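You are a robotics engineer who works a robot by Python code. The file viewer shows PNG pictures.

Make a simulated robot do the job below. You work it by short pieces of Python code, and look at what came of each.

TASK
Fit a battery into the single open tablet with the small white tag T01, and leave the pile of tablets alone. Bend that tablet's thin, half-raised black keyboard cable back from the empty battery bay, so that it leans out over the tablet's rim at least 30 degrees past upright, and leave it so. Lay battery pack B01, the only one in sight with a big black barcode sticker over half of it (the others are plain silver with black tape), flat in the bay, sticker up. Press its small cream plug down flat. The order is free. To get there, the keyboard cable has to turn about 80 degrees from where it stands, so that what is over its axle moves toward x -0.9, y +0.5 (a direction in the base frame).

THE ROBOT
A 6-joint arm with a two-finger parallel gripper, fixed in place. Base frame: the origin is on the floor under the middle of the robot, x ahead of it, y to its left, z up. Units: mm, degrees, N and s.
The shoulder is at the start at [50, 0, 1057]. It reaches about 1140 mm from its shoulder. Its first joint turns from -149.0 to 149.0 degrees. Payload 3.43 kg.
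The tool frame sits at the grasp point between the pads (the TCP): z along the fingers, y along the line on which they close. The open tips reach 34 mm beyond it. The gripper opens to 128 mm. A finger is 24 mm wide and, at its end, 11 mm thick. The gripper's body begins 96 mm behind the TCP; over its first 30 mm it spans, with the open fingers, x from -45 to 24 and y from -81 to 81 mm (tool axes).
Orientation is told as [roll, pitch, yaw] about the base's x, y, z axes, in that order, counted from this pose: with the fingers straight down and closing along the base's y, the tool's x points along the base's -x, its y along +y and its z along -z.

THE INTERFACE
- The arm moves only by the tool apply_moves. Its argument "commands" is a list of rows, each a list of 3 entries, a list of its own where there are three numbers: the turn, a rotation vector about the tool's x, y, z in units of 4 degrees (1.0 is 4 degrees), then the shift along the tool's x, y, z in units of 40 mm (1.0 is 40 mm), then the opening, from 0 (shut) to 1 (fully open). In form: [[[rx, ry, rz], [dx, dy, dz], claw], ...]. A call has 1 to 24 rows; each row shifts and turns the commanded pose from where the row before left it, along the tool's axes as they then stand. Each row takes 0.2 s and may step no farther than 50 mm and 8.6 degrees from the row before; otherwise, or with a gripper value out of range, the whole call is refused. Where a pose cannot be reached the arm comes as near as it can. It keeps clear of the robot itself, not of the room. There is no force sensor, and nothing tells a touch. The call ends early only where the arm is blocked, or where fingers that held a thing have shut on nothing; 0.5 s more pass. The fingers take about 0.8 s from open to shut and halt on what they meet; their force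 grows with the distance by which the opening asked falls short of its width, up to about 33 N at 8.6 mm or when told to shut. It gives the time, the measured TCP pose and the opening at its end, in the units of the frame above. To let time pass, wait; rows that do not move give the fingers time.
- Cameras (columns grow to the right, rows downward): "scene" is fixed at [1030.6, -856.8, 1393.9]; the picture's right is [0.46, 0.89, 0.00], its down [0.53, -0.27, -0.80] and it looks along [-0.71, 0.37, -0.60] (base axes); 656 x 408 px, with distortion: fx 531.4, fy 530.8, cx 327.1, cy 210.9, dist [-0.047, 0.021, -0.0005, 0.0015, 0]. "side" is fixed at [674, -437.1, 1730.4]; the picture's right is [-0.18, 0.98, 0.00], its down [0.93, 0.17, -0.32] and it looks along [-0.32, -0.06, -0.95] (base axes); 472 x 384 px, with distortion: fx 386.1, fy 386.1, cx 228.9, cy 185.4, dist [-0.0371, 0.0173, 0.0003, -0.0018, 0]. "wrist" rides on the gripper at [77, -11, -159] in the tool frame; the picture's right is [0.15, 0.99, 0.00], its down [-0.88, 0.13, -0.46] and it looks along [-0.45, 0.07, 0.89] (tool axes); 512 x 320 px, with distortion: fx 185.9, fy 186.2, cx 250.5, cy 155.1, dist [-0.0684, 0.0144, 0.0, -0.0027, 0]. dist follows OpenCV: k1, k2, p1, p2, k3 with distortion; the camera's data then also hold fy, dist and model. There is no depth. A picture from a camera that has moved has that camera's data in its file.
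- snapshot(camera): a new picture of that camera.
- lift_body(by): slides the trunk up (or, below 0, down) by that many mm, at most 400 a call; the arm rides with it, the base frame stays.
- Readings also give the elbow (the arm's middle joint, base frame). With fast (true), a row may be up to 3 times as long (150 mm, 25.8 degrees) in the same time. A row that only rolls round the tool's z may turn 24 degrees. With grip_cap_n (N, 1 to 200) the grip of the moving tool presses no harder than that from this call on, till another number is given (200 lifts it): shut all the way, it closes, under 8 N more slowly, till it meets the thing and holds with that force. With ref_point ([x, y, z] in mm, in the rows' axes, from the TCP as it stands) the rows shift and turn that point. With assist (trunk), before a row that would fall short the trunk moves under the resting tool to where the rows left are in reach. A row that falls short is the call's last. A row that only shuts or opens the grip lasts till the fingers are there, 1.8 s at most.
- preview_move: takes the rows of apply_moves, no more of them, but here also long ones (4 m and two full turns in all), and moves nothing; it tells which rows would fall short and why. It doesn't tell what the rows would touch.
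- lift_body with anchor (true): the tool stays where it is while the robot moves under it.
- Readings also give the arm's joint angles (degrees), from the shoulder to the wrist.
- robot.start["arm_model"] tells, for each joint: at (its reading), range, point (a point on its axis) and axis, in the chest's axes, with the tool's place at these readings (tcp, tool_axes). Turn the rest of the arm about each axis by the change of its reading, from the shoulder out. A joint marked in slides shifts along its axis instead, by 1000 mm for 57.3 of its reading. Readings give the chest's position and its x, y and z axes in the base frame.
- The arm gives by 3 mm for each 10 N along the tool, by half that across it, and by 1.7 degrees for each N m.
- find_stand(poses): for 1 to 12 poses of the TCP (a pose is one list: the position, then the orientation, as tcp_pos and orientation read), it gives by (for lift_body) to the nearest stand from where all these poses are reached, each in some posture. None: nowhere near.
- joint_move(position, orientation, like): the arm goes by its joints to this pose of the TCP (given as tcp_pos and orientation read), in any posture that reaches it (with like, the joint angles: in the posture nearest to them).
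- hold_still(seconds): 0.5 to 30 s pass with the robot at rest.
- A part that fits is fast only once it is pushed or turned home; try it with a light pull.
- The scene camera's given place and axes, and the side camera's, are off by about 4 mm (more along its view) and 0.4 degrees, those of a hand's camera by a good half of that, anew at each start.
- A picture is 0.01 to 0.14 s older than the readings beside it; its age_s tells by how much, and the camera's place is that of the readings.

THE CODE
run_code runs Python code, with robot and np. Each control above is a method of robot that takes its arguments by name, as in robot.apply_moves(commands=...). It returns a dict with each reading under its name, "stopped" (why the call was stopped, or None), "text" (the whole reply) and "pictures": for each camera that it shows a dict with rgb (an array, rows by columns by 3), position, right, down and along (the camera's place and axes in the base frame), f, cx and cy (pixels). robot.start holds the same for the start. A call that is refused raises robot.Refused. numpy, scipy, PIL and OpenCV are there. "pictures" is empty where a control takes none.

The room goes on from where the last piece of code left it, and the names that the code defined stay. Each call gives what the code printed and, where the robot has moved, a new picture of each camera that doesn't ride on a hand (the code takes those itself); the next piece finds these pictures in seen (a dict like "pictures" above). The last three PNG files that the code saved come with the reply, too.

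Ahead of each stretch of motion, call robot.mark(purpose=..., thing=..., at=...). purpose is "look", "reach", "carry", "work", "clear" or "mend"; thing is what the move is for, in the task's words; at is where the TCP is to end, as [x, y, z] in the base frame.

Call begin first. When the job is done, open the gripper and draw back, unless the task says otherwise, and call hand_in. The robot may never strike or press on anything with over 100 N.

Request:
begin()

```text
The code runs in /workdir/runs/start0.
clock: 0.0
tcp_pos: [216.6, -650.0, 1045.5]
orientation: [0.0, 0.1, 0.0]
gripper_width: 128.0
joint angles: [75.6, 109.3, 0.0, 10.9, 0.0, -109.3, -75.6]
elbow: [194.7, -562.0, 1260.4]
trunk travel left (down, up): [-532.0, 178.0]
chest position: [0.4, -0.2, 1056.5]
chest axes: [[1.0, 0.0, 0.0002], [0.0, 1.0, 0.0], [-0.0002, 0.0, 1.0]]
at 0 s; pictures: scene, side
```

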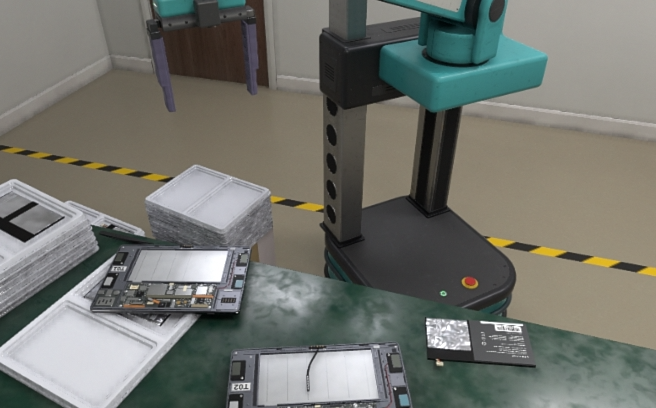

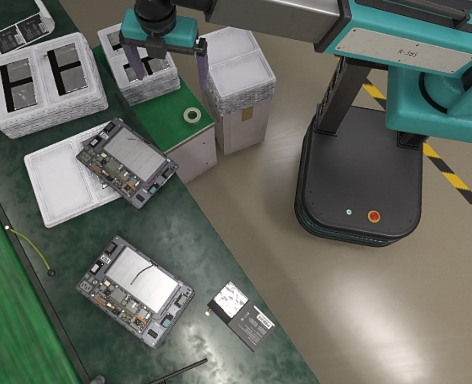

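```python
import cv2, json
from PIL import Image
print(robot.start.keys())
print(robot.start['text'])
print(robot.start['arm_model'])
print([m for m in dir(robot) if not m.startswith('_')])
P={}
for c in ['scene','side','wrist']:
    r=robot.snapshot(camera=c); P[c]=r['pictures'][c]
    print(c,{k:v for k,v in P[c].items() if k!='rgb'})
def save(p,name,box=None,s=2):
    im=p['rgb'] if isinstance(p,dict) else p
    im=np.asarray(im).astype(np.uint8)
    if box: im=im[box[1]:box[3],box[0]:box[2]]
    Image.fromarray(cv2.resize(im,None,fx=s,fy=s,interpolation=cv2.INTER_CUBIC)).save(name)
save(P['scene'],'a.png',s=2.5);save(P['side'],'b.png',s=3);save(P['wrist'],'c.png',s=3)
```

```text
dict_keys(['stopped', 'text', 'clock', 'tcp_pos', 'orientation', 'gripper_width', 'joint angles', 'elbow', 'trunk travel left (down, up)', 'chest position', 'chest axes', 'pictures', 'arm_model'])
clock: 0.0
tcp_pos: [216.6, -650.0, 1045.5]
orientation: [0.0, 0.1, 0.0]
gripper_width: 128.0
joint angles: [75.6, 109.3, 0.0, 10.9, 0.0, -109.3, -75.6]
elbow: [194.7, -562.0, 1260.4]
trunk travel left (down, up): [-532.0, 178.0]
chest position: [0.4, -0.2, 1056.5]
chest axes: [[1.0, 0.0, 0.0002], [0.0, 1.0, 0.0], [-0.0002, 0.0, 1.0]]
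{'at': [75.59, 109.34, 0.0, 10.93, 0.0, -109.34, -75.58], 'range': [[-147.0, 147.0], [38.0, 138.0], [0.0, 0.0], [0.0, 22.0], [-164.0, 164.0], [-115.0, 115.0], [-172.0, 172.0]], 'point': [[50.2, 0.0, -129.9], [50.2, 0.0, 0.1], [144.2, -365.5, 132.6], [193.7, -558.1, 202.4], [193.7, -558.1, 202.4], [217.2, -649.5, 235.5], [217.1, -649.5, 170.5]], 'axis': [[-0.0002, 0.0, -1.0], [-0.9685, -0.2489, 0.0002], [0.0, 0.0, 0.0], [0.2349, -0.9138, 0.3312], [0.2349, -0.9138, 0.3312], [-0.9685, -0.2489, 0.0002], [-0.0002, -0.0001, -1.0]], 'slides': [False, False, False, True, False, False, False], 'tcp': [217.1, -649.5, -10.5], 'tool_axes': [[-1.0, 0.0001, 0.0002], [0.0001, 1.0, -0.0001], [-0.0002, -0.0001, -1.0]]}
['Refused', 'start']
scene {'position': array([1030.6, -856.8, 1393.9]), 'right': array([0.4581, 0.8889, 0.    ]), 'down': array([ 0.5303, -0.2733, -0.8026]), 'along': array([-0.7134,  0.3677, -0.5965]), 'f': 531.4, 'cx': 327.1, 'cy': 210.9, 'fy': 530.8, 'dist': array([-0.047 ,  0.021 , -0.0005,  0.0015,  0.    ]), 'model': 'radial', 'age_s': 0.119}
side {'position': array([ 674. , -437.1, 1730.4]), 'right': array([-0.1818,  0.9833,  0.    ]), 'down': array([ 0.93  ,  0.1719, -0.3248]), 'along': array([-0.3194, -0.059 , -0.9458]), 'f': 386.1, 'cx': 228.9, 'cy': 185.4, 'fy': 386.1, 'dist': array([-0.0371,  0.0173,  0.0003, -0.0018,  0.    ]), 'model': 'radial', 'age_s': 0.076}
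wrist {'position': array([ 140.6, -662. , 1205.1]), 'right': array([-1.456e-01,  9.893e-01,  8.000e-04]), 'down': array([0.8802, 0.1292, 0.4568]), 'along': array([ 0.4518,  0.0673, -0.8896]), 'f': 185.9, 'cx': 250.5, 'cy': 155.1, 'fy': 186.2, 'dist': array([-0.0684,  0.0144,  0.    , -0.0027,  0.    ]), 'model': 'radial', 'age_s': 0.018}
at 0 s; pictures: a.png, b.png, c.png
```

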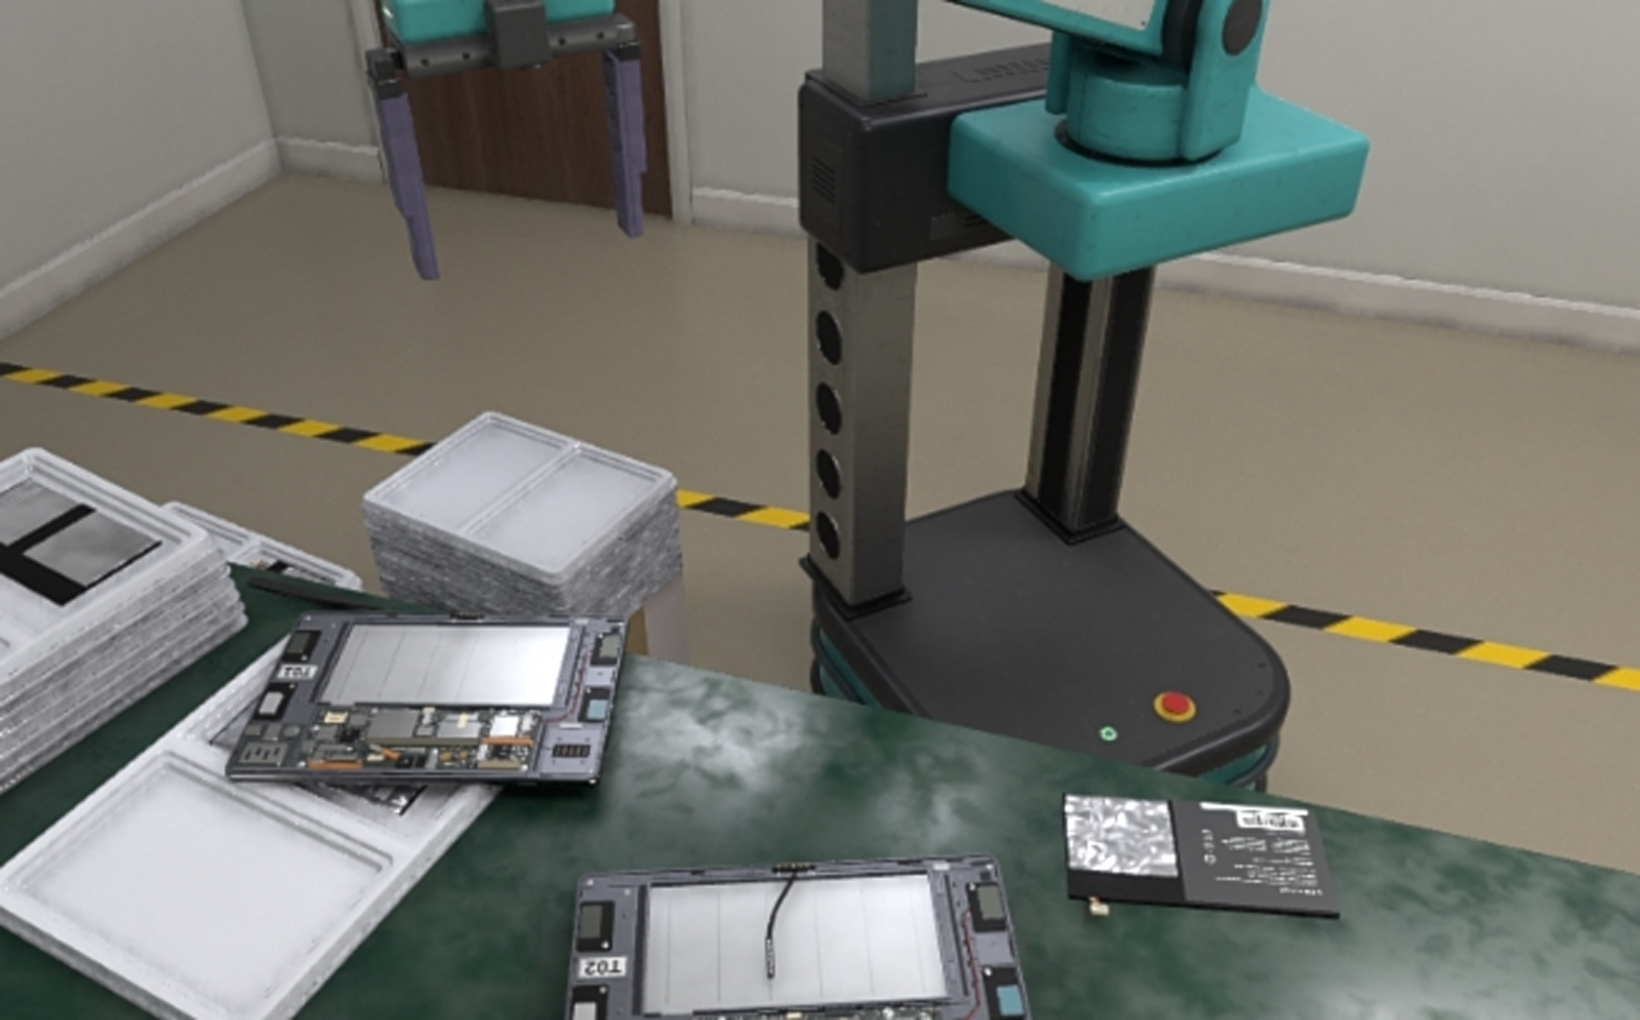

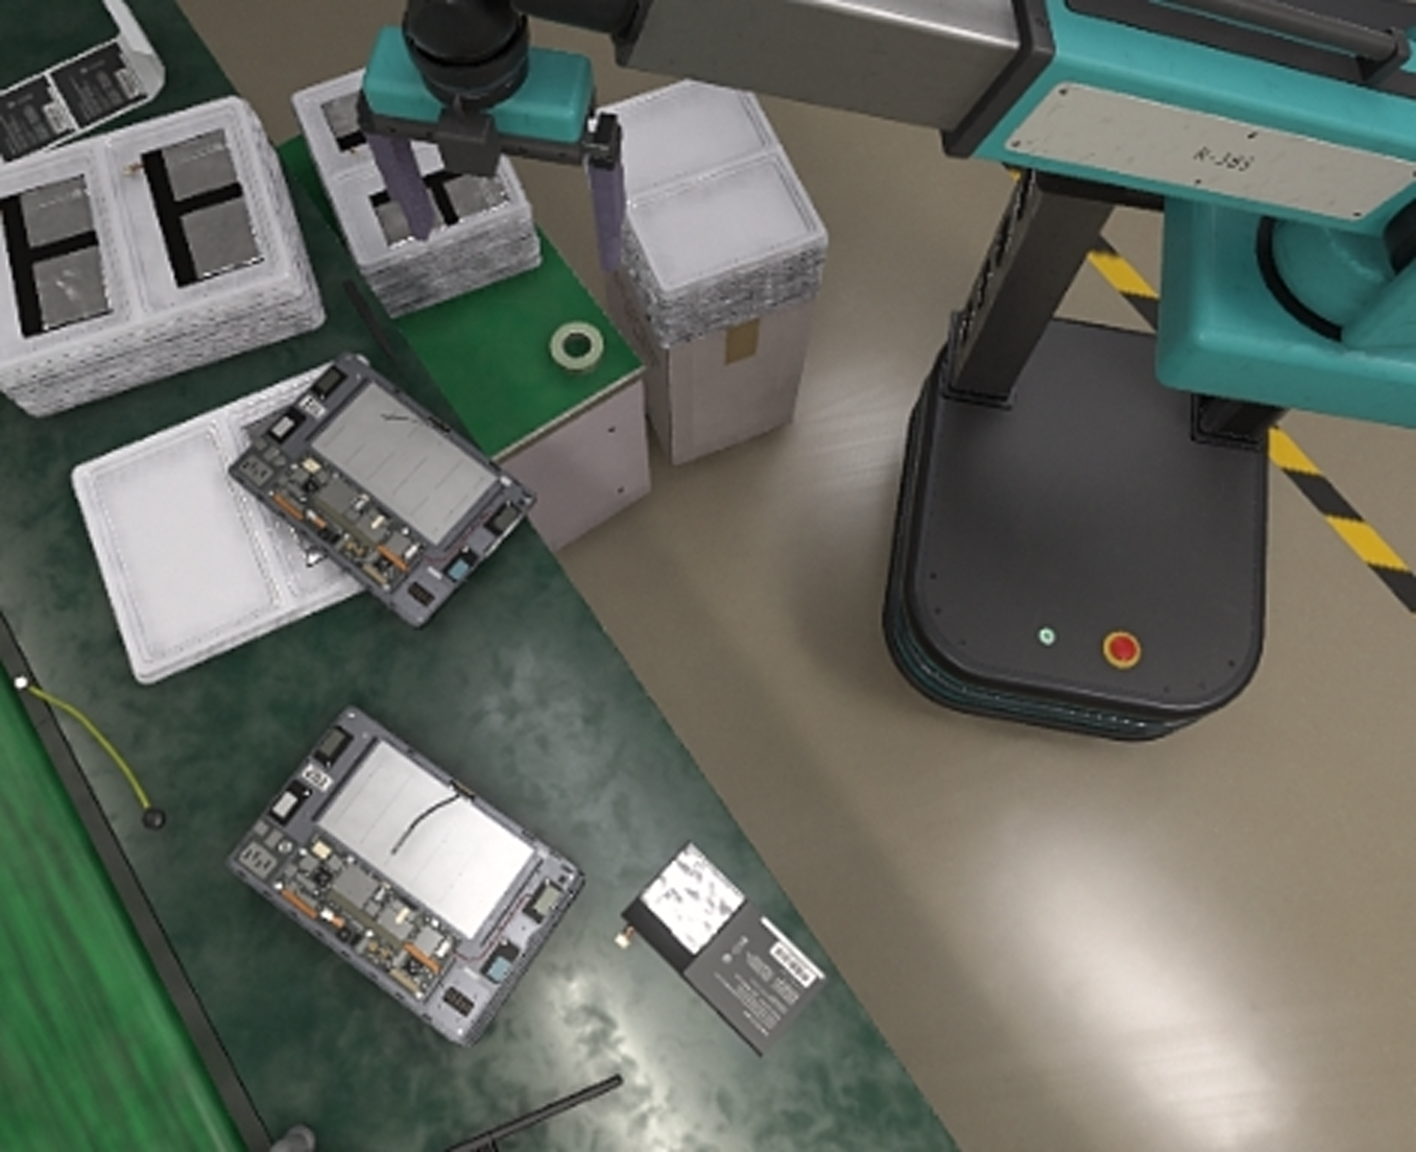

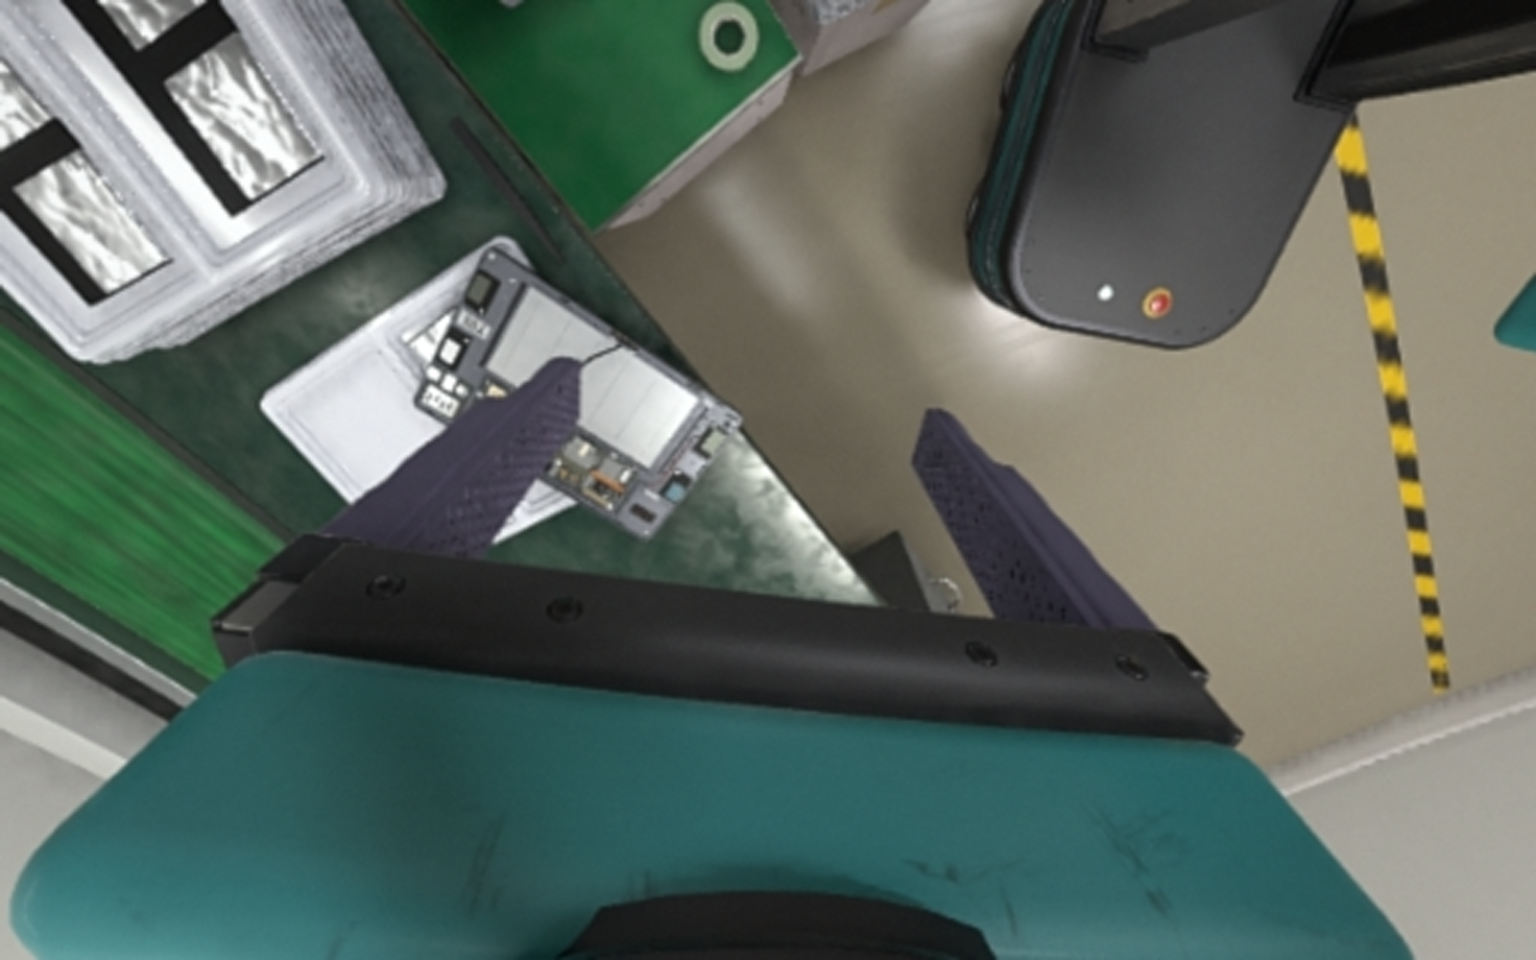

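```python
def avg(c,n=8):
    ims=[]
    for i in range(n):
        p=robot.snapshot(camera=c)['pictures'][c]; ims.append(p['rgb'].astype(float))
    p=dict(p); p['rgb']=np.mean(ims,0); 
    return p
for c in ['scene','side','wrist']: P[c]=avg(c)
P0=dict(P)
def crop(p,box,s,rot=False):
    im=np.clip(p['rgb'],0,255)[box[1]:box[3],box[0]:box[2]].astype(np.float32)
    im=np.clip(cv2.resize(im,None,fx=s,fy=s,interpolation=cv2.INTER_LANCZOS4),0,255).astype(np.uint8)
    return im[::-1,::-1] if rot else im
a=crop(P['scene'],(100,255,140,285),16,True); b=crop(P['scene'],(220,372,260,402),16,True)
Image.fromarray(np.hstack([a,b])).save('a.png')
Image.fromarray(crop(P['scene'],(70,210,270,340),7)).save('b.png')
Image.fromarray(crop(P['side'],(60,105,190,220),10)).save('c.png')
```

```text
at 0 s; pictures: a.png, b.png, c.png
```

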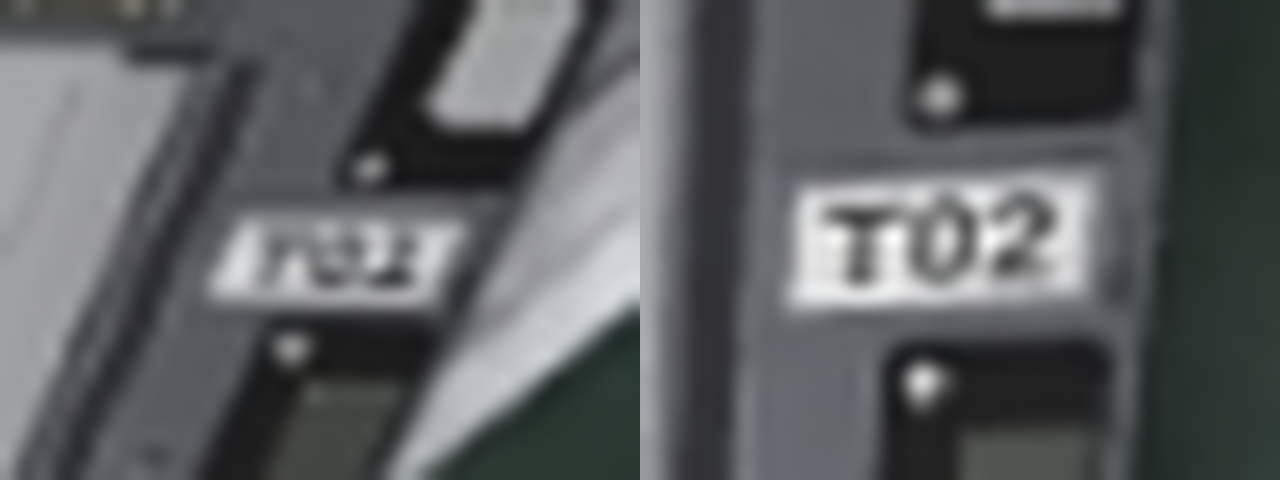

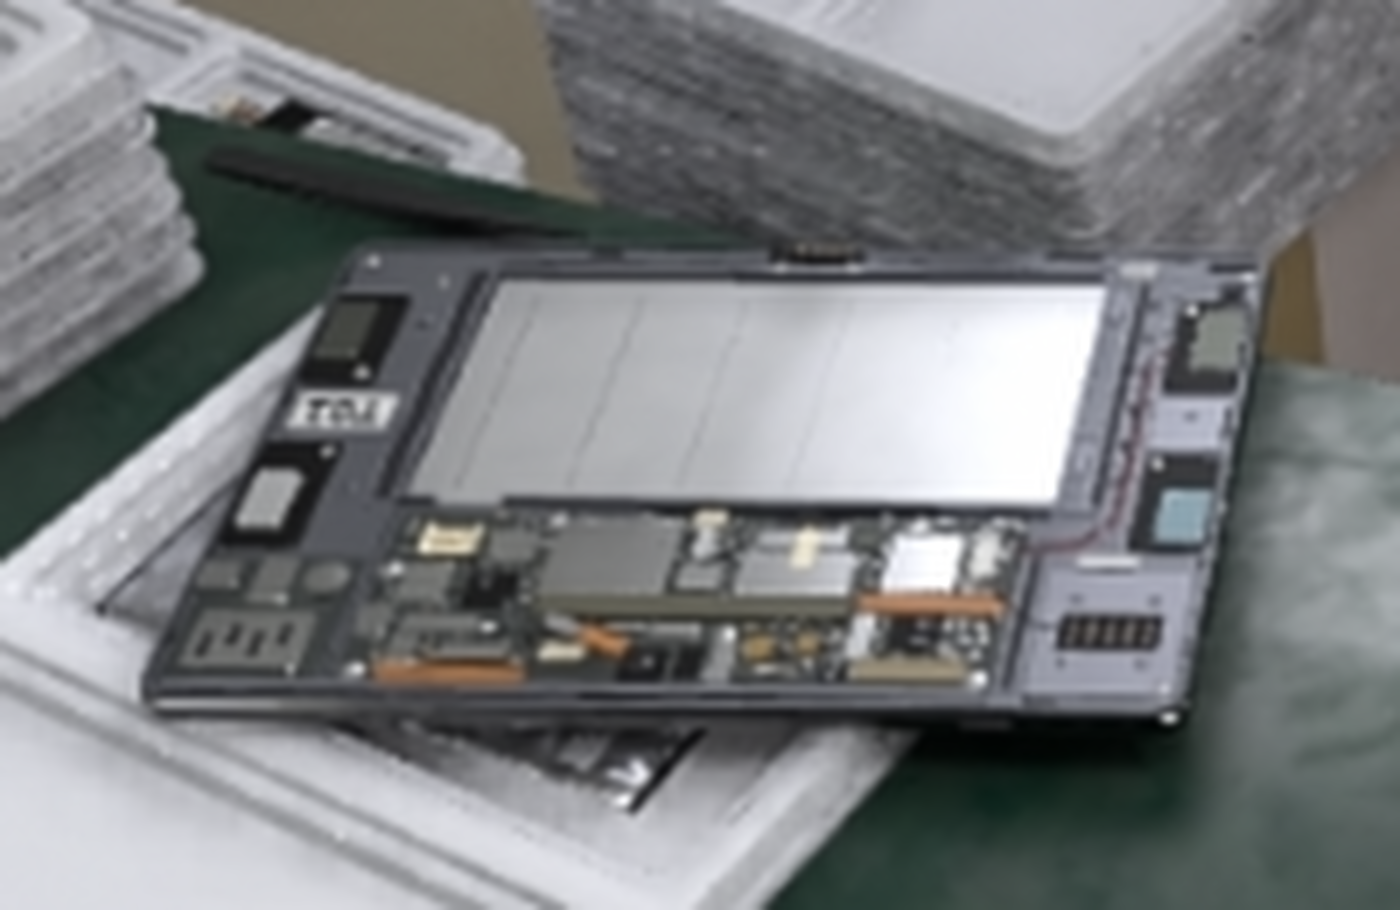

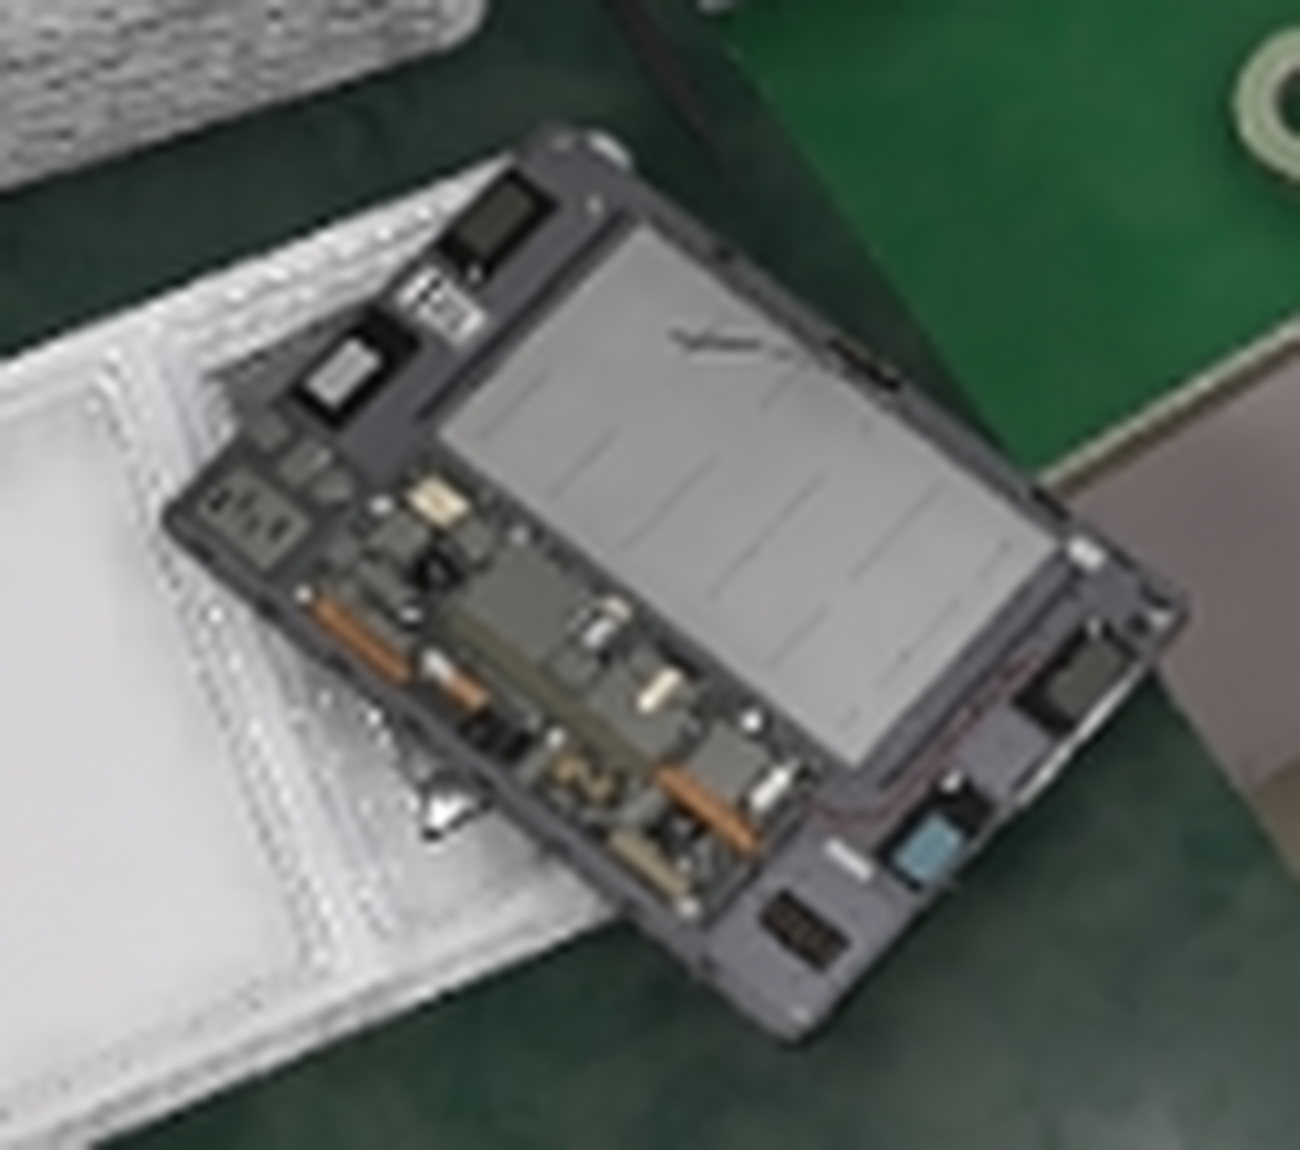

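```python
from scipy.spatial.transform import Rotation as Rot
from scipy.optimize import least_squares
np.set_printoptions(precision=2,suppress=True,linewidth=150)
def KD(p): return np.array([[p['f'],0,p['cx']],[0,p['fy'],p['cy']],[0,0,1.]]),np.array(p['dist'],float)
def RC(p):
    M=np.array([p['right'],p['down'],p['along']],float); U,_,V=np.linalg.svd(M); return U@V
def proj(p,X):
    X=np.atleast_2d(np.array(X,float)); K,D=KD(p); Y=(X-p['position'])@RC(p).T
    return cv2.projectPoints(Y,np.zeros(3),np.zeros(3),K,D)[0][:,0]
def ray(p,uv):
    K,D=KD(p); n=cv2.undistortPointsIter(np.array([[uv]],float),K,D,None,None,(3,100,1e-9))[0,0]
    d=RC(p).T@np.array([n[0],n[1],1]); return d/np.linalg.norm(d)
def onz(p,uv,z):
    d=ray(p,uv); return p['position']+d*(z-p['position'][2])/d[2]
def tri(obs):
    A=np.zeros((3,3));b=np.zeros(3)
    for p,uv in obs:
        d=ray(p,uv);M=np.eye(3)-np.outer(d,d);A+=M;b+=M@p['position']
    X=np.linalg.solve(A,b)
    return X,[round(float(np.linalg.norm(np.cross(X-p['position'],ray(p,uv)))),1) for p,uv in obs]
def un(box,s,xy): return (box[0]+(xy[0]+.5)/s-.5, box[1]+(xy[1]+.5)/s-.5)
Image.fromarray(crop(P['scene'],(410,300,550,380),10)).save('a.png')
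Image.fromarray(crop(P['side'],(195,270,290,360),12)).save('b.png')
Image.fromarray(crop(P['wrist'],(125,70,260,190),10)).save('c.png')
bs=(70,210,270,340);bd=(60,105,190,220)
for n,a,b in [('bay far left',(500,280),(642,225)),('bay far right',(1105,287),(1062,545)),('bay near right',(1058,502),(853,765)),('bay near left',(408,495),(438,432)),('socket',(449,539),(437,500)),('blue',(1183,515),(928,850)),('tag',(343,411),(441,303)),('hinge',(820,252),(866,365)),('grille',(1110,632),(803,930)),('spk',(270,499),(342,370))]:
    print(n,*tri([(P['scene'],un(bs,7,a)),(P['side'],un(bd,10,b))]))
```

```text
bay far left [ 228.52 -821.69  762.48] [3.2, 3.2]
bay far right [ 302.15 -682.04  762.26] [2.5, 2.5]
bay near right [ 376.15 -719.74  766.43] [1.3, 1.3]
bay near left [ 301.11 -858.81  764.19] [2.8, 2.8]
socket [ 320.89 -852.99  764.26] [2.6, 2.6]
blue [ 395.63 -694.38  767.57] [1.7, 1.7]
tag [ 263.99 -868.17  765.45] [2.2, 2.2]
hinge [ 262.56 -745.74  768.97] [2.2, 2.2]
grille [ 422.31 -721.93  765.32] [1.9, 1.9]
spk [ 288.61 -889.49  765.64] [2.5, 2.5]
at 0 s; pictures: a.png, b.png, c.png
```

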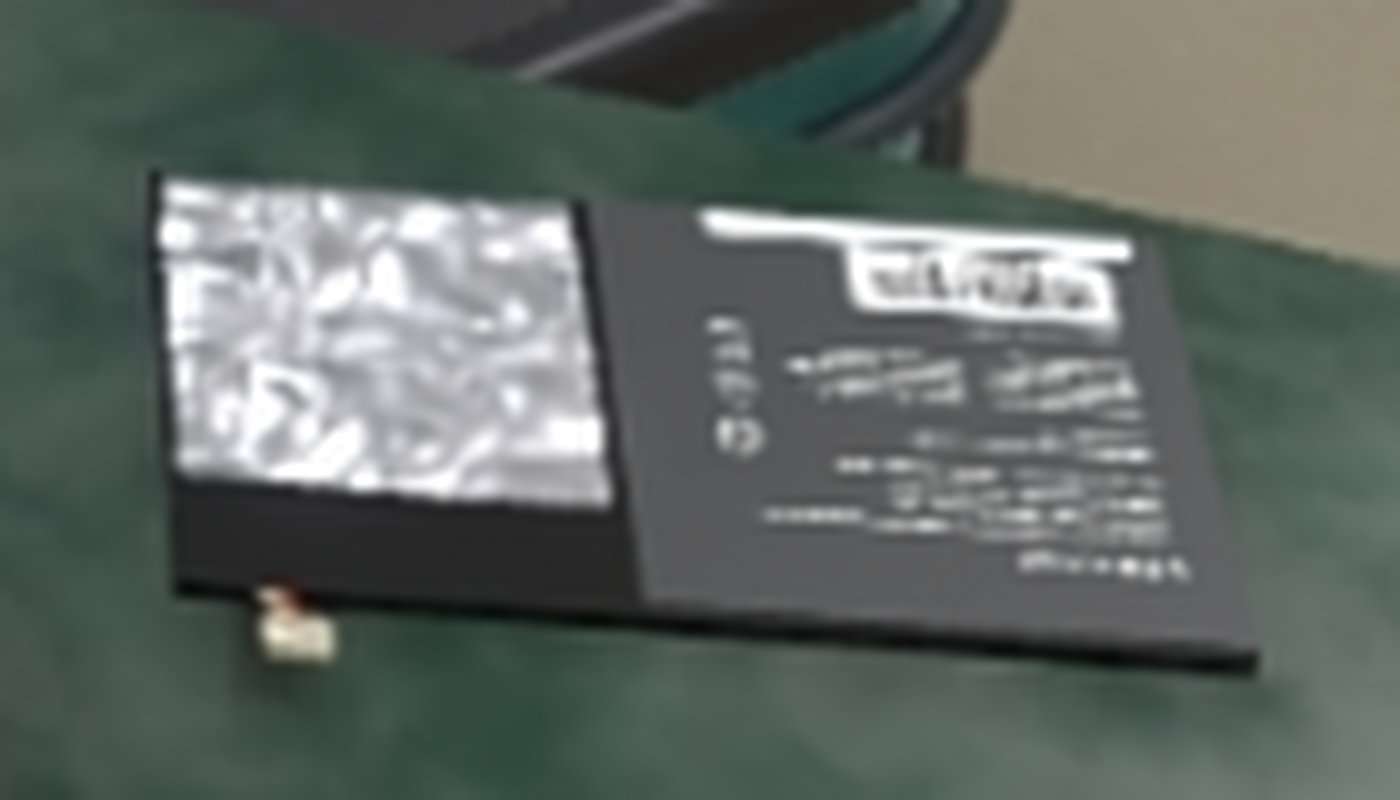

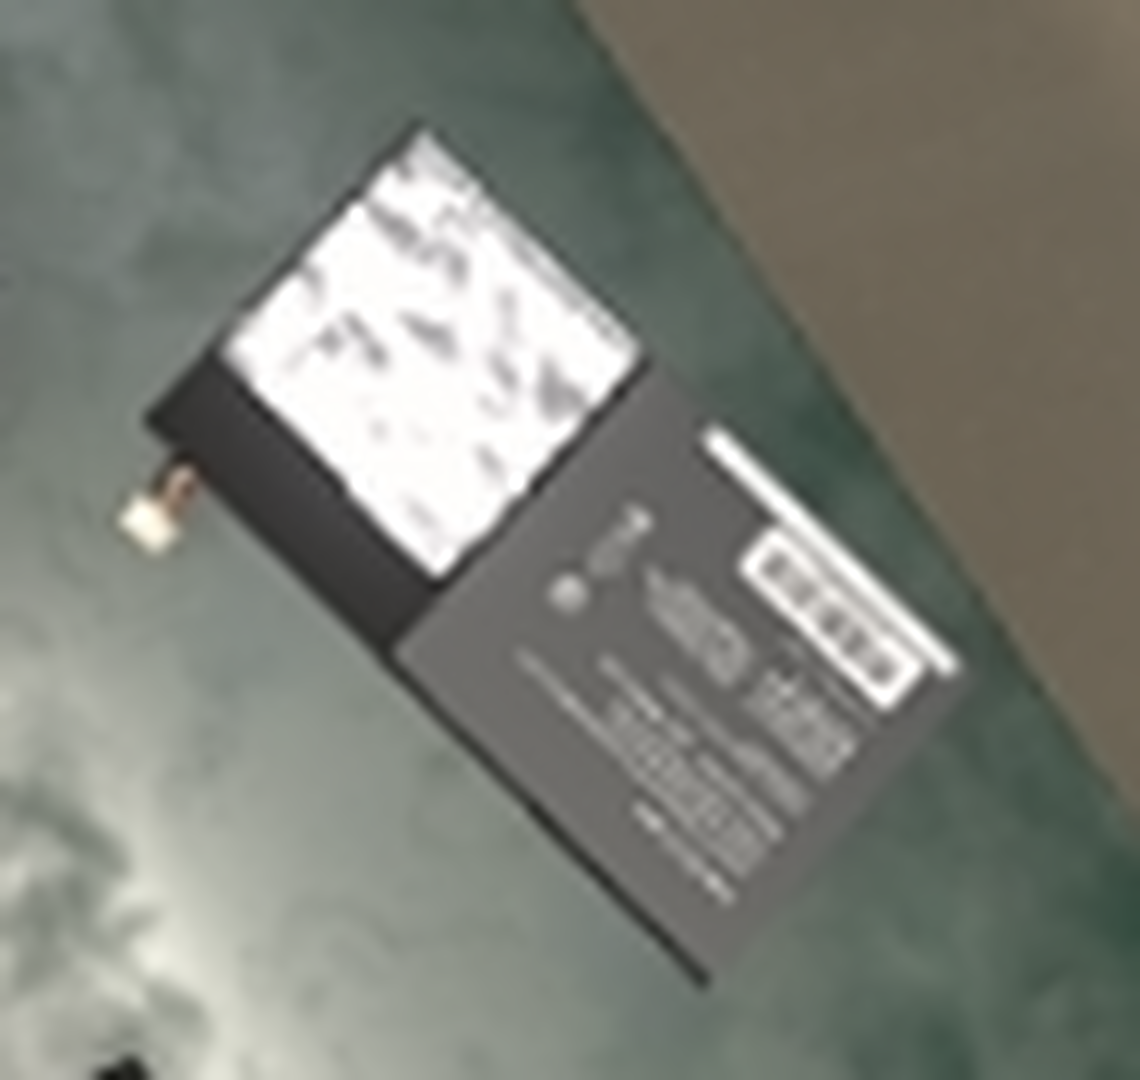

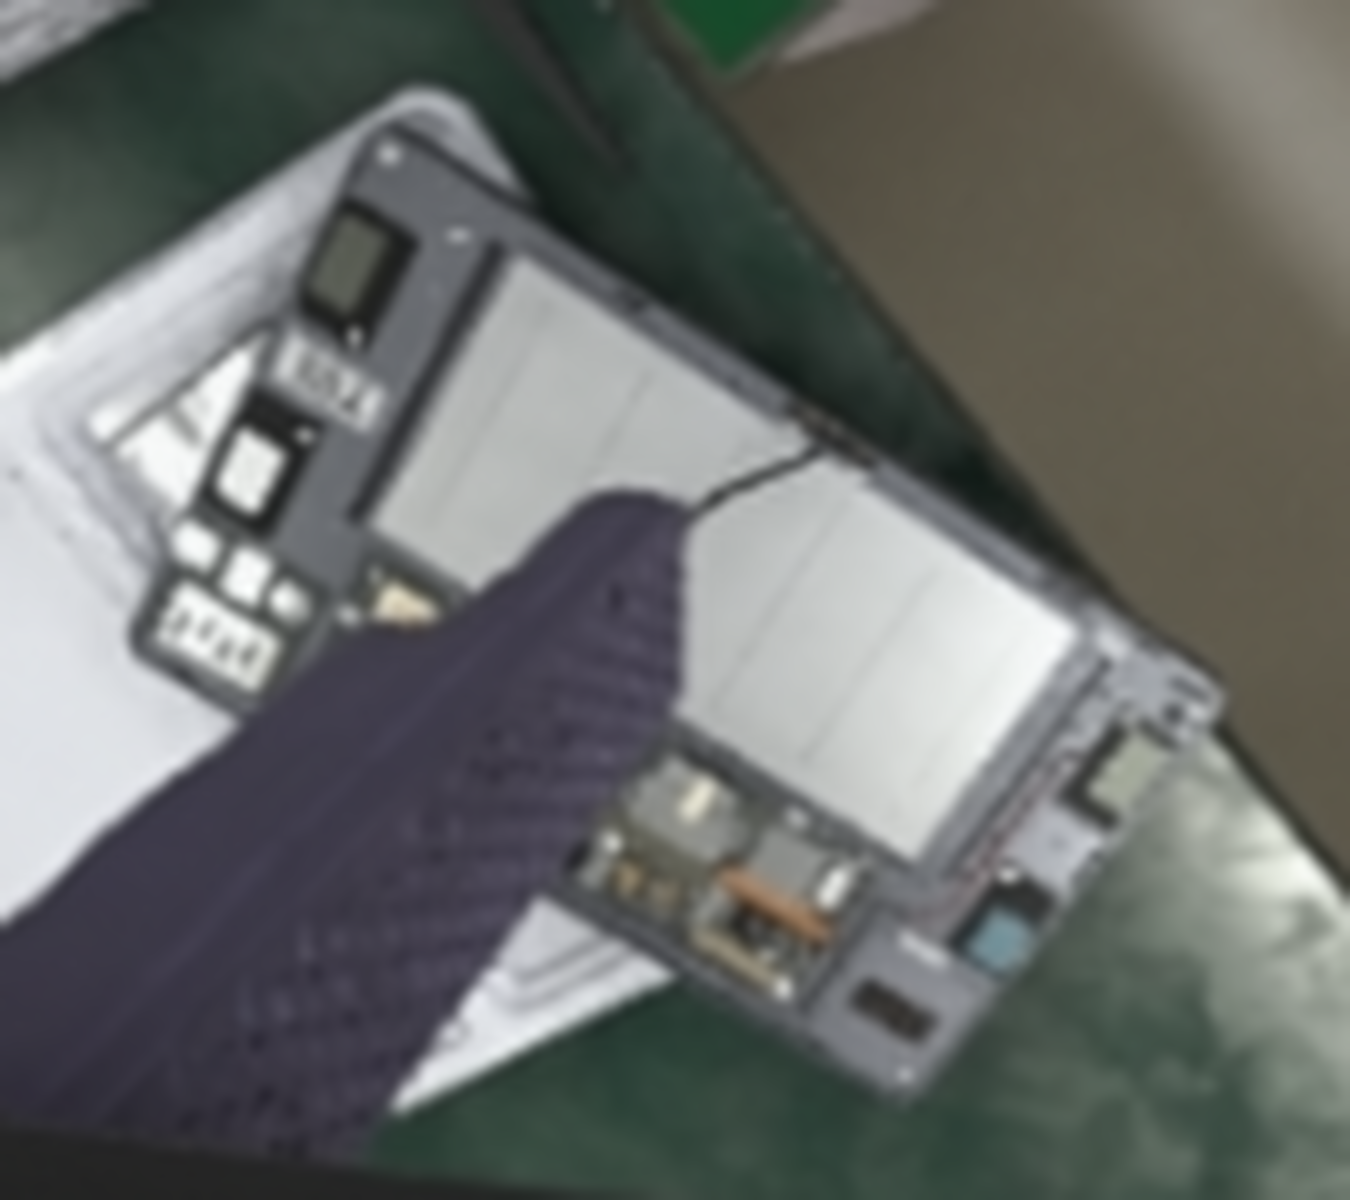

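```python
bb_s=(410,300,550,380);bb_d=(195,270,290,360);bw=(125,70,260,190)
bat=[('far left',(150,175),(420,120)),('far right',(1158,238),(968,688)),('near right',(1257,648),(708,978)),('near left',(175,578),(145,415)),('plug',(297,635),(150,522)),('foil nr',(610,505),(438,580)),('foil fr',(570,205),(641,349)),('foil nl',(180,470),(220,352)),('stick nl',(643,597),(396,650)),('bar',(982,281),(833,618)),('logo',(740,437),(567,592))]
for n,a,b in bat:
    print(n,*tri([(P['scene'],un(bb_s,10,a)),(P['side'],un(bb_d,12,b))]))
tab=[('bay far left',(500,280),(642,225),(517,254)),('bay far right',(1105,287),(1062,545),(1080,630)),('bay near right',(1058,502),(853,765),(915,862)),('bay near left',(408,495),(438,432),(369,521)),('blue',(1183,515),(928,850),(998,938)),('tag',(343,411),(441,303),(327,382)),('hinge',(820,252),(866,365),(832,436)),('grille',(1110,632),(803,930),(892,1010)),('spk',(270,499),(342,370),(250,470)),('scr1',(373,261),(566,143),(388,153)),('scr2',(443,281),(594,204),(458,236)),('scr3',(1164,690),(800,1014),(905,1075)),('scr4',(978,680),(688,906),(783,990)),('scr5',(1157,463),(953,780),(1008,875))]
for n,a,b,c in tab:
    print(n,*tri([(P['scene'],un(bs,7,a)),(P['side'],un(bd,10,b)),(P['wrist'],un(bw,10,c))]))
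Image.fromarray(crop(P['scene'],(215,335,420,408),7)).save('a.png')
Image.fromarray(crop(P['side'],(70,225,205,355),9)).save('b.png')
Image.fromarray(crop(P['scene'],(130,0,280,120),8)).save('c.png')
```

```text
far left [ 585.57 -451.62  749.24] [0.2, 0.2]
far right [ 675.5  -324.37  757.8 ] [0.5, 0.5]
near right [ 738.48 -365.43  753.76] [1.5, 1.5]
near left [ 653.46 -495.75  750.45] [0.2, 0.2]
plug [ 673.83 -490.04  757.27] [0.5, 0.5]
foil nr [ 674.15 -431.46  753.13] [0.3, 0.3]
foil fr [ 623.24 -398.51  752.38] [1.0, 1.0]
foil nl [ 638.28 -483.48  751.47] [0.3, 0.3]
stick nl [ 688.88 -437.18  751.59] [0.5, 0.5]
bar [ 667.28 -352.43  754.37] [0.6, 0.6]
logo [ 672.2  -405.25  752.18] [0.9, 0.9]
bay far left [ 232.71 -820.64  766.87] [3.9, 3.5, 1.5]
bay far right [ 305.76 -682.08  766.7 ] [2.9, 3.2, 1.4]
bay near right [ 377.26 -719.41  767.97] [1.6, 1.2, 0.6]
bay near left [ 303.01 -858.38  766.54] [2.9, 3.0, 0.7]
blue [ 396.6  -694.63  768.98] [1.6, 2.1, 0.7]
tag [ 267.93 -866.51  769.57] [3.3, 2.4, 1.9]
hinge [ 264.7  -745.39  771.36] [2.5, 2.3, 0.8]
grille [ 423.97 -721.99  767.9 ] [1.9, 2.3, 0.9]
spk [ 292.26 -887.57  769.43] [3.8, 2.3, 2.2]
scr1 [ 213.2  -848.35  769.39] [4.4, 4.2, 1.9]
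scr2 [ 229.97 -833.96  769.51] [4.1, 2.9, 1.8]
scr3 [ 445.87 -717.1   766.88] [1.6, 2.2, 0.9]
scr4 [ 422.93 -753.27  766.33] [2.1, 1.8, 0.8]
scr5 [ 376.68 -693.54  768.94] [2.1, 2.6, 1.0]
at 0 s; pictures: a.png, b.png, c.png
```

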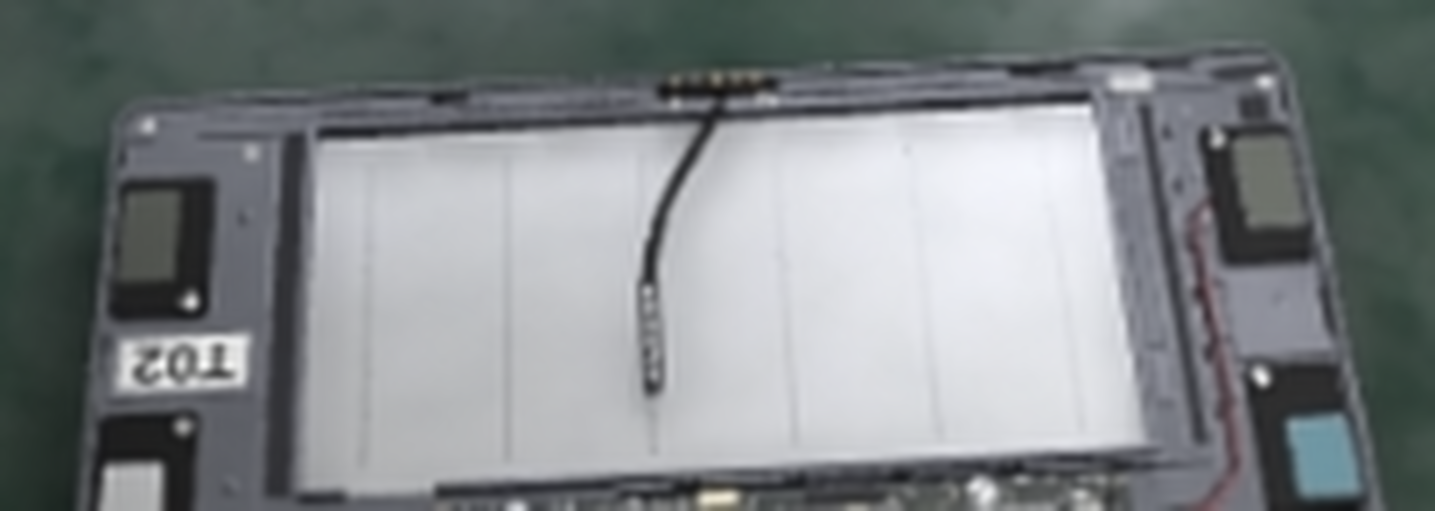

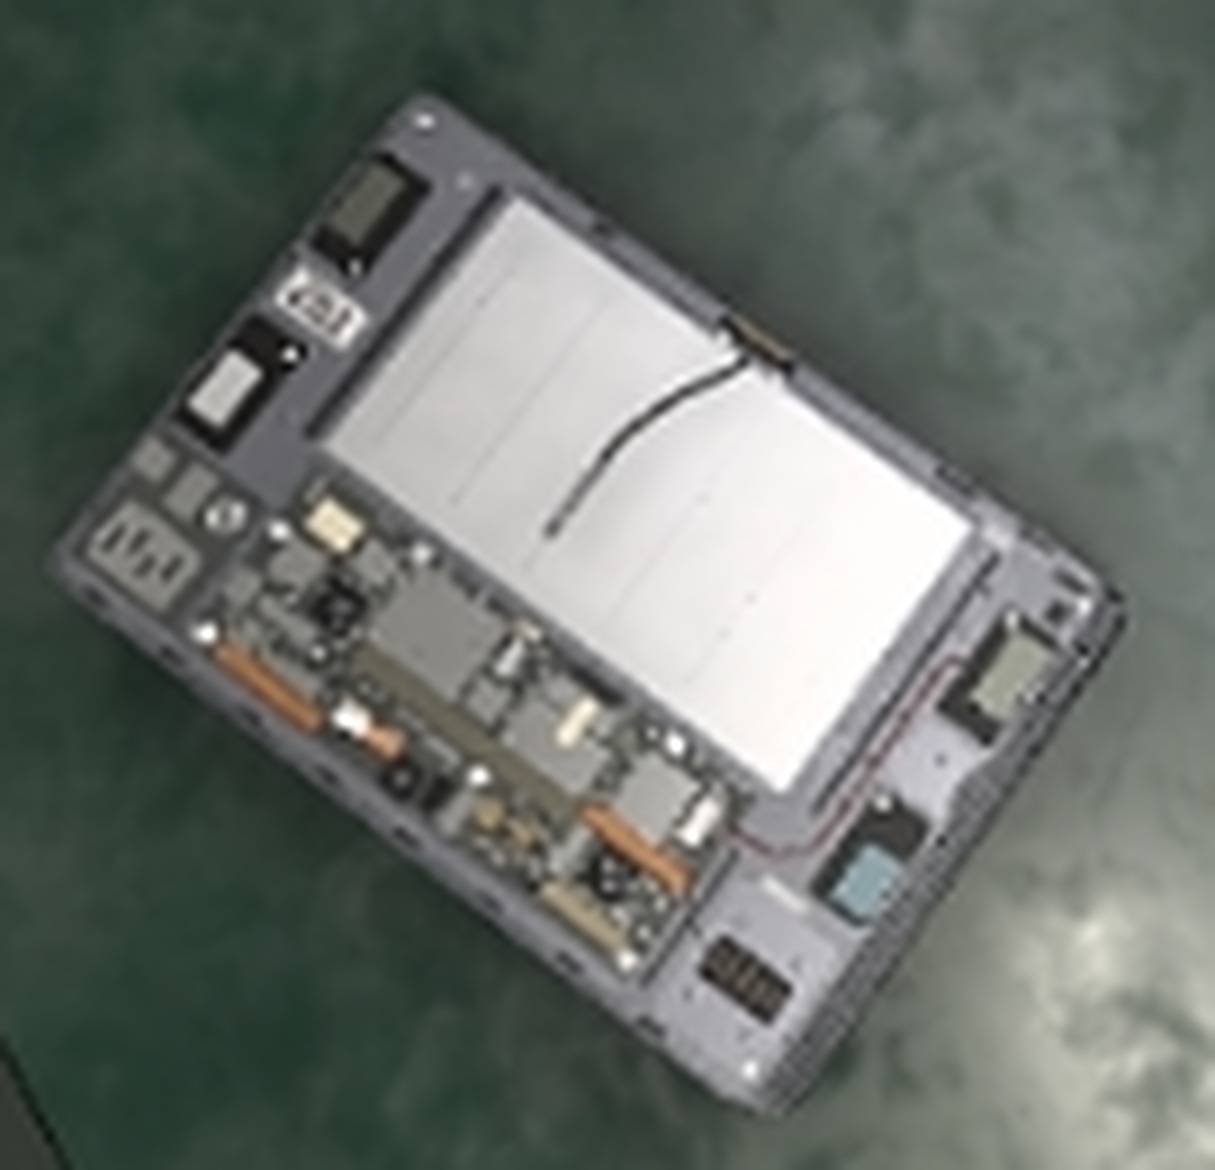

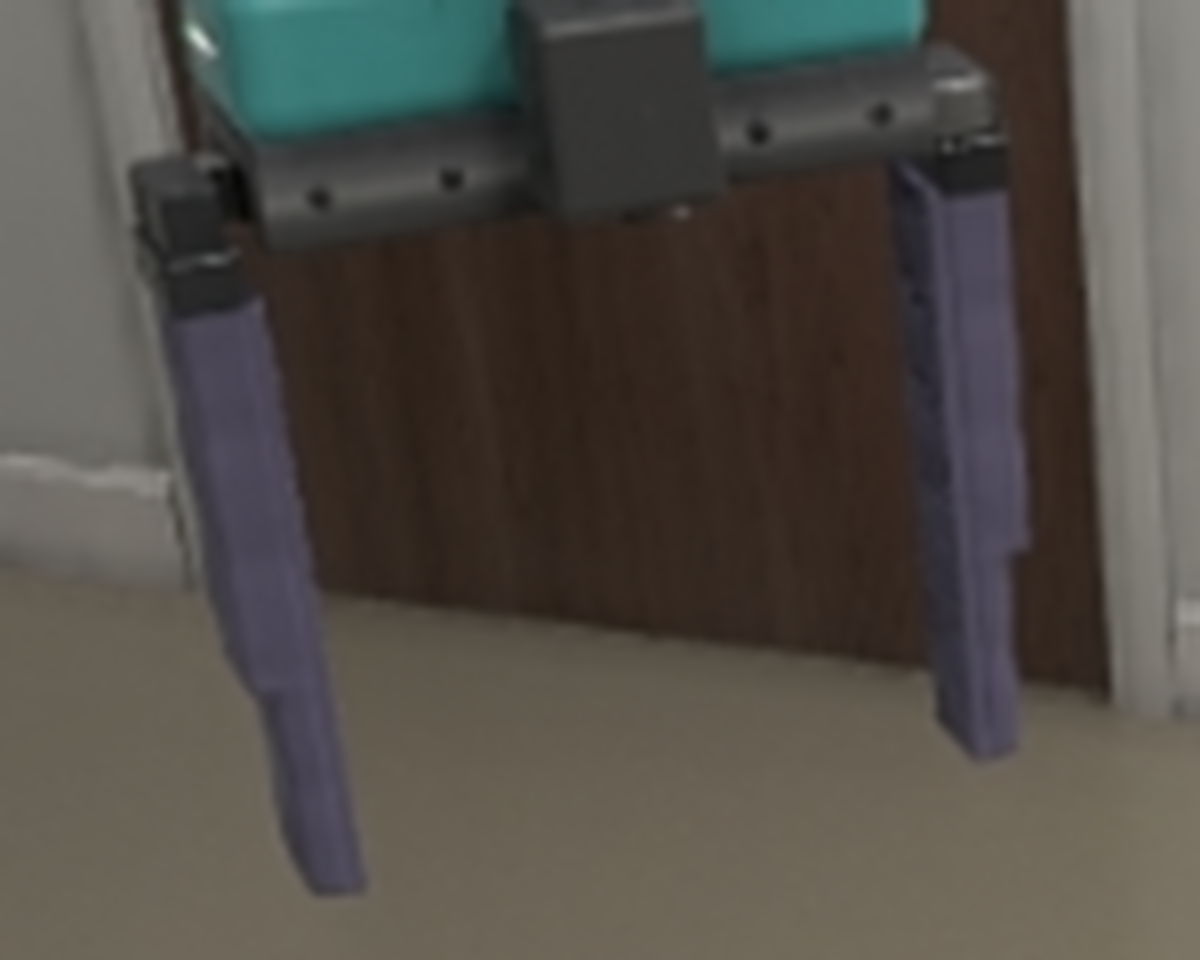

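```python
b2s=(215,335,420,408);b2d=(70,225,205,355)
t2=[('hinge',(717,84),(758,345)),('tip',(653,390),(552,532)),('knee',(648,283),(612,452)),('fl',(320,142),(517,198)),('fr',(1090,107),(971,523)),('nr',(1146,443),(783,792)),('nl',(300,492),(324,443)),('tag',(183,364),(320,307)),('scr1',(146,124),(424,120)),('scr2',(251,153),(465,181)),('scr5',(1260,375),(882,802)),('blue',(1323,457),(866,883)),('s6',(190,301),(355,266)),('s7',(183,426),(290,354))]
T2={}
for n,a,b in t2:
    T2[n],e=tri([(P['scene'],un(b2s,7,a)),(P['side'],un(b2d,9,b))]);print(n,T2[n],e)
v2=T2['fr']-T2['fl'];v2[2]=0;v2/=np.linalg.norm(v2);u2=np.array([v2[1],-v2[0],0])
for n in T2: d=T2[n]-T2['hinge'];print(n,np.array([d@u2,d@v2,d[2]]))
a=np.radians(-28);U=np.array([np.cos(a),np.sin(a),0]);V=np.array([-np.sin(a),np.cos(a),0]);Z=np.array([0,0,1.])
H=onz(P['side'],un(bd,10,(866,365)),771)
for z in range(790,850,5):
    d=onz(P['side'],un(bd,10,(672,333)),z)-H; print(z,np.array([d@U,d@V,d[2]]),np.hypot(d@U,d[2]),np.degrees(np.arctan2(d[2],d@U)))
im=crop(P['scene'],(150,225,210,265),20).astype(float); Image.fromarray((255*(im/255)**0.6).astype(np.uint8)).save('a.png')
Image.fromarray(crop(P['side'],(118,125,158,155),30)).save('b.png')
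```

```text
hinge [ 582.09 -641.14  778.9 ] [1.0, 1.0]
tip [ 640.35 -684.01  775.89] [0.9, 0.9]
knee [ 616.88 -673.86  774.59] [0.9, 0.9]
fl [ 554.4  -718.21  773.09] [1.4, 1.4]
fr [ 617.88 -573.76  773.23] [0.1, 0.1]
nr [ 693.88 -606.64  776.84] [0.4, 0.4]
nl [ 628.78 -752.01  773.15] [1.2, 1.2]
tag [ 593.89 -762.42  775.85] [1.1, 1.1]
scr1 [ 538.19 -748.82  777.71] [2.2, 2.2]
scr2 [ 552.96 -732.6   776.3 ] [1.2, 1.2]
scr5 [ 691.75 -580.13  778.37] [0.1, 0.1]
blue [ 712.19 -579.49  778.18] [0.1, 0.1]
s6 [ 581.22 -756.11  776.24] [1.3, 1.3]
s7 [ 607.53 -767.03  776.27] [1.4, 1.4]
hinge [0. 0. 0.]
tip [ 70.59 -15.8   -3.01]
knee [ 45.02 -15.96  -4.32]
fl [  5.66 -81.7   -5.81]
fr [ 5.66 76.08 -5.67]
nr [88.47 76.56 -2.07]
nl [ 87.35 -82.72  -5.75]
tag [  59.59 -106.28   -3.05]
scr1 [   3.14 -116.25   -1.19]
scr2 [ 10.13 -95.45  -2.6 ]
scr5 [75.84 99.97 -0.53]
blue [ 94.31 108.78  -0.73]
s6 [  45.47 -105.61   -2.66]
s7 [  73.94 -105.02   -2.64]
790 [ 29.81 -38.36  19.  ] 35.35031717483325 32.51208568681464
795 [ 30.81 -35.7   24.  ] 39.05335526380246 37.9187843955793
800 [ 31.81 -33.04  29.  ] 43.04274225833887 42.3570698578171
805 [ 32.81 -30.38  34.  ] 47.24599703289564 46.02457526015338
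810 [ 33.8  -27.72  39.  ] 51.61089304502053 49.0825853745979
815 [ 34.8  -25.05  44.  ] 56.0997129844199 51.65762134531677
820 [ 35.8  -22.39  49.  ] 60.684963407104476 53.847414538756546
825 [ 36.8  -19.73  54.  ] 65.346348339188 55.72722732931641
830 [ 37.8  -17.07  59.  ] 70.06867466685054 57.355219506959614
835 [ 38.8  -14.41  64.  ] 74.84040732538132 58.77664338006475
840 [ 39.79 -11.74  69.  ] 79.65266749109283 60.02700923754741
845 [40.79 -9.08 74.  ] 84.49853122405015 61.13444019027134
at 0 s; pictures: a.png, b.png
```

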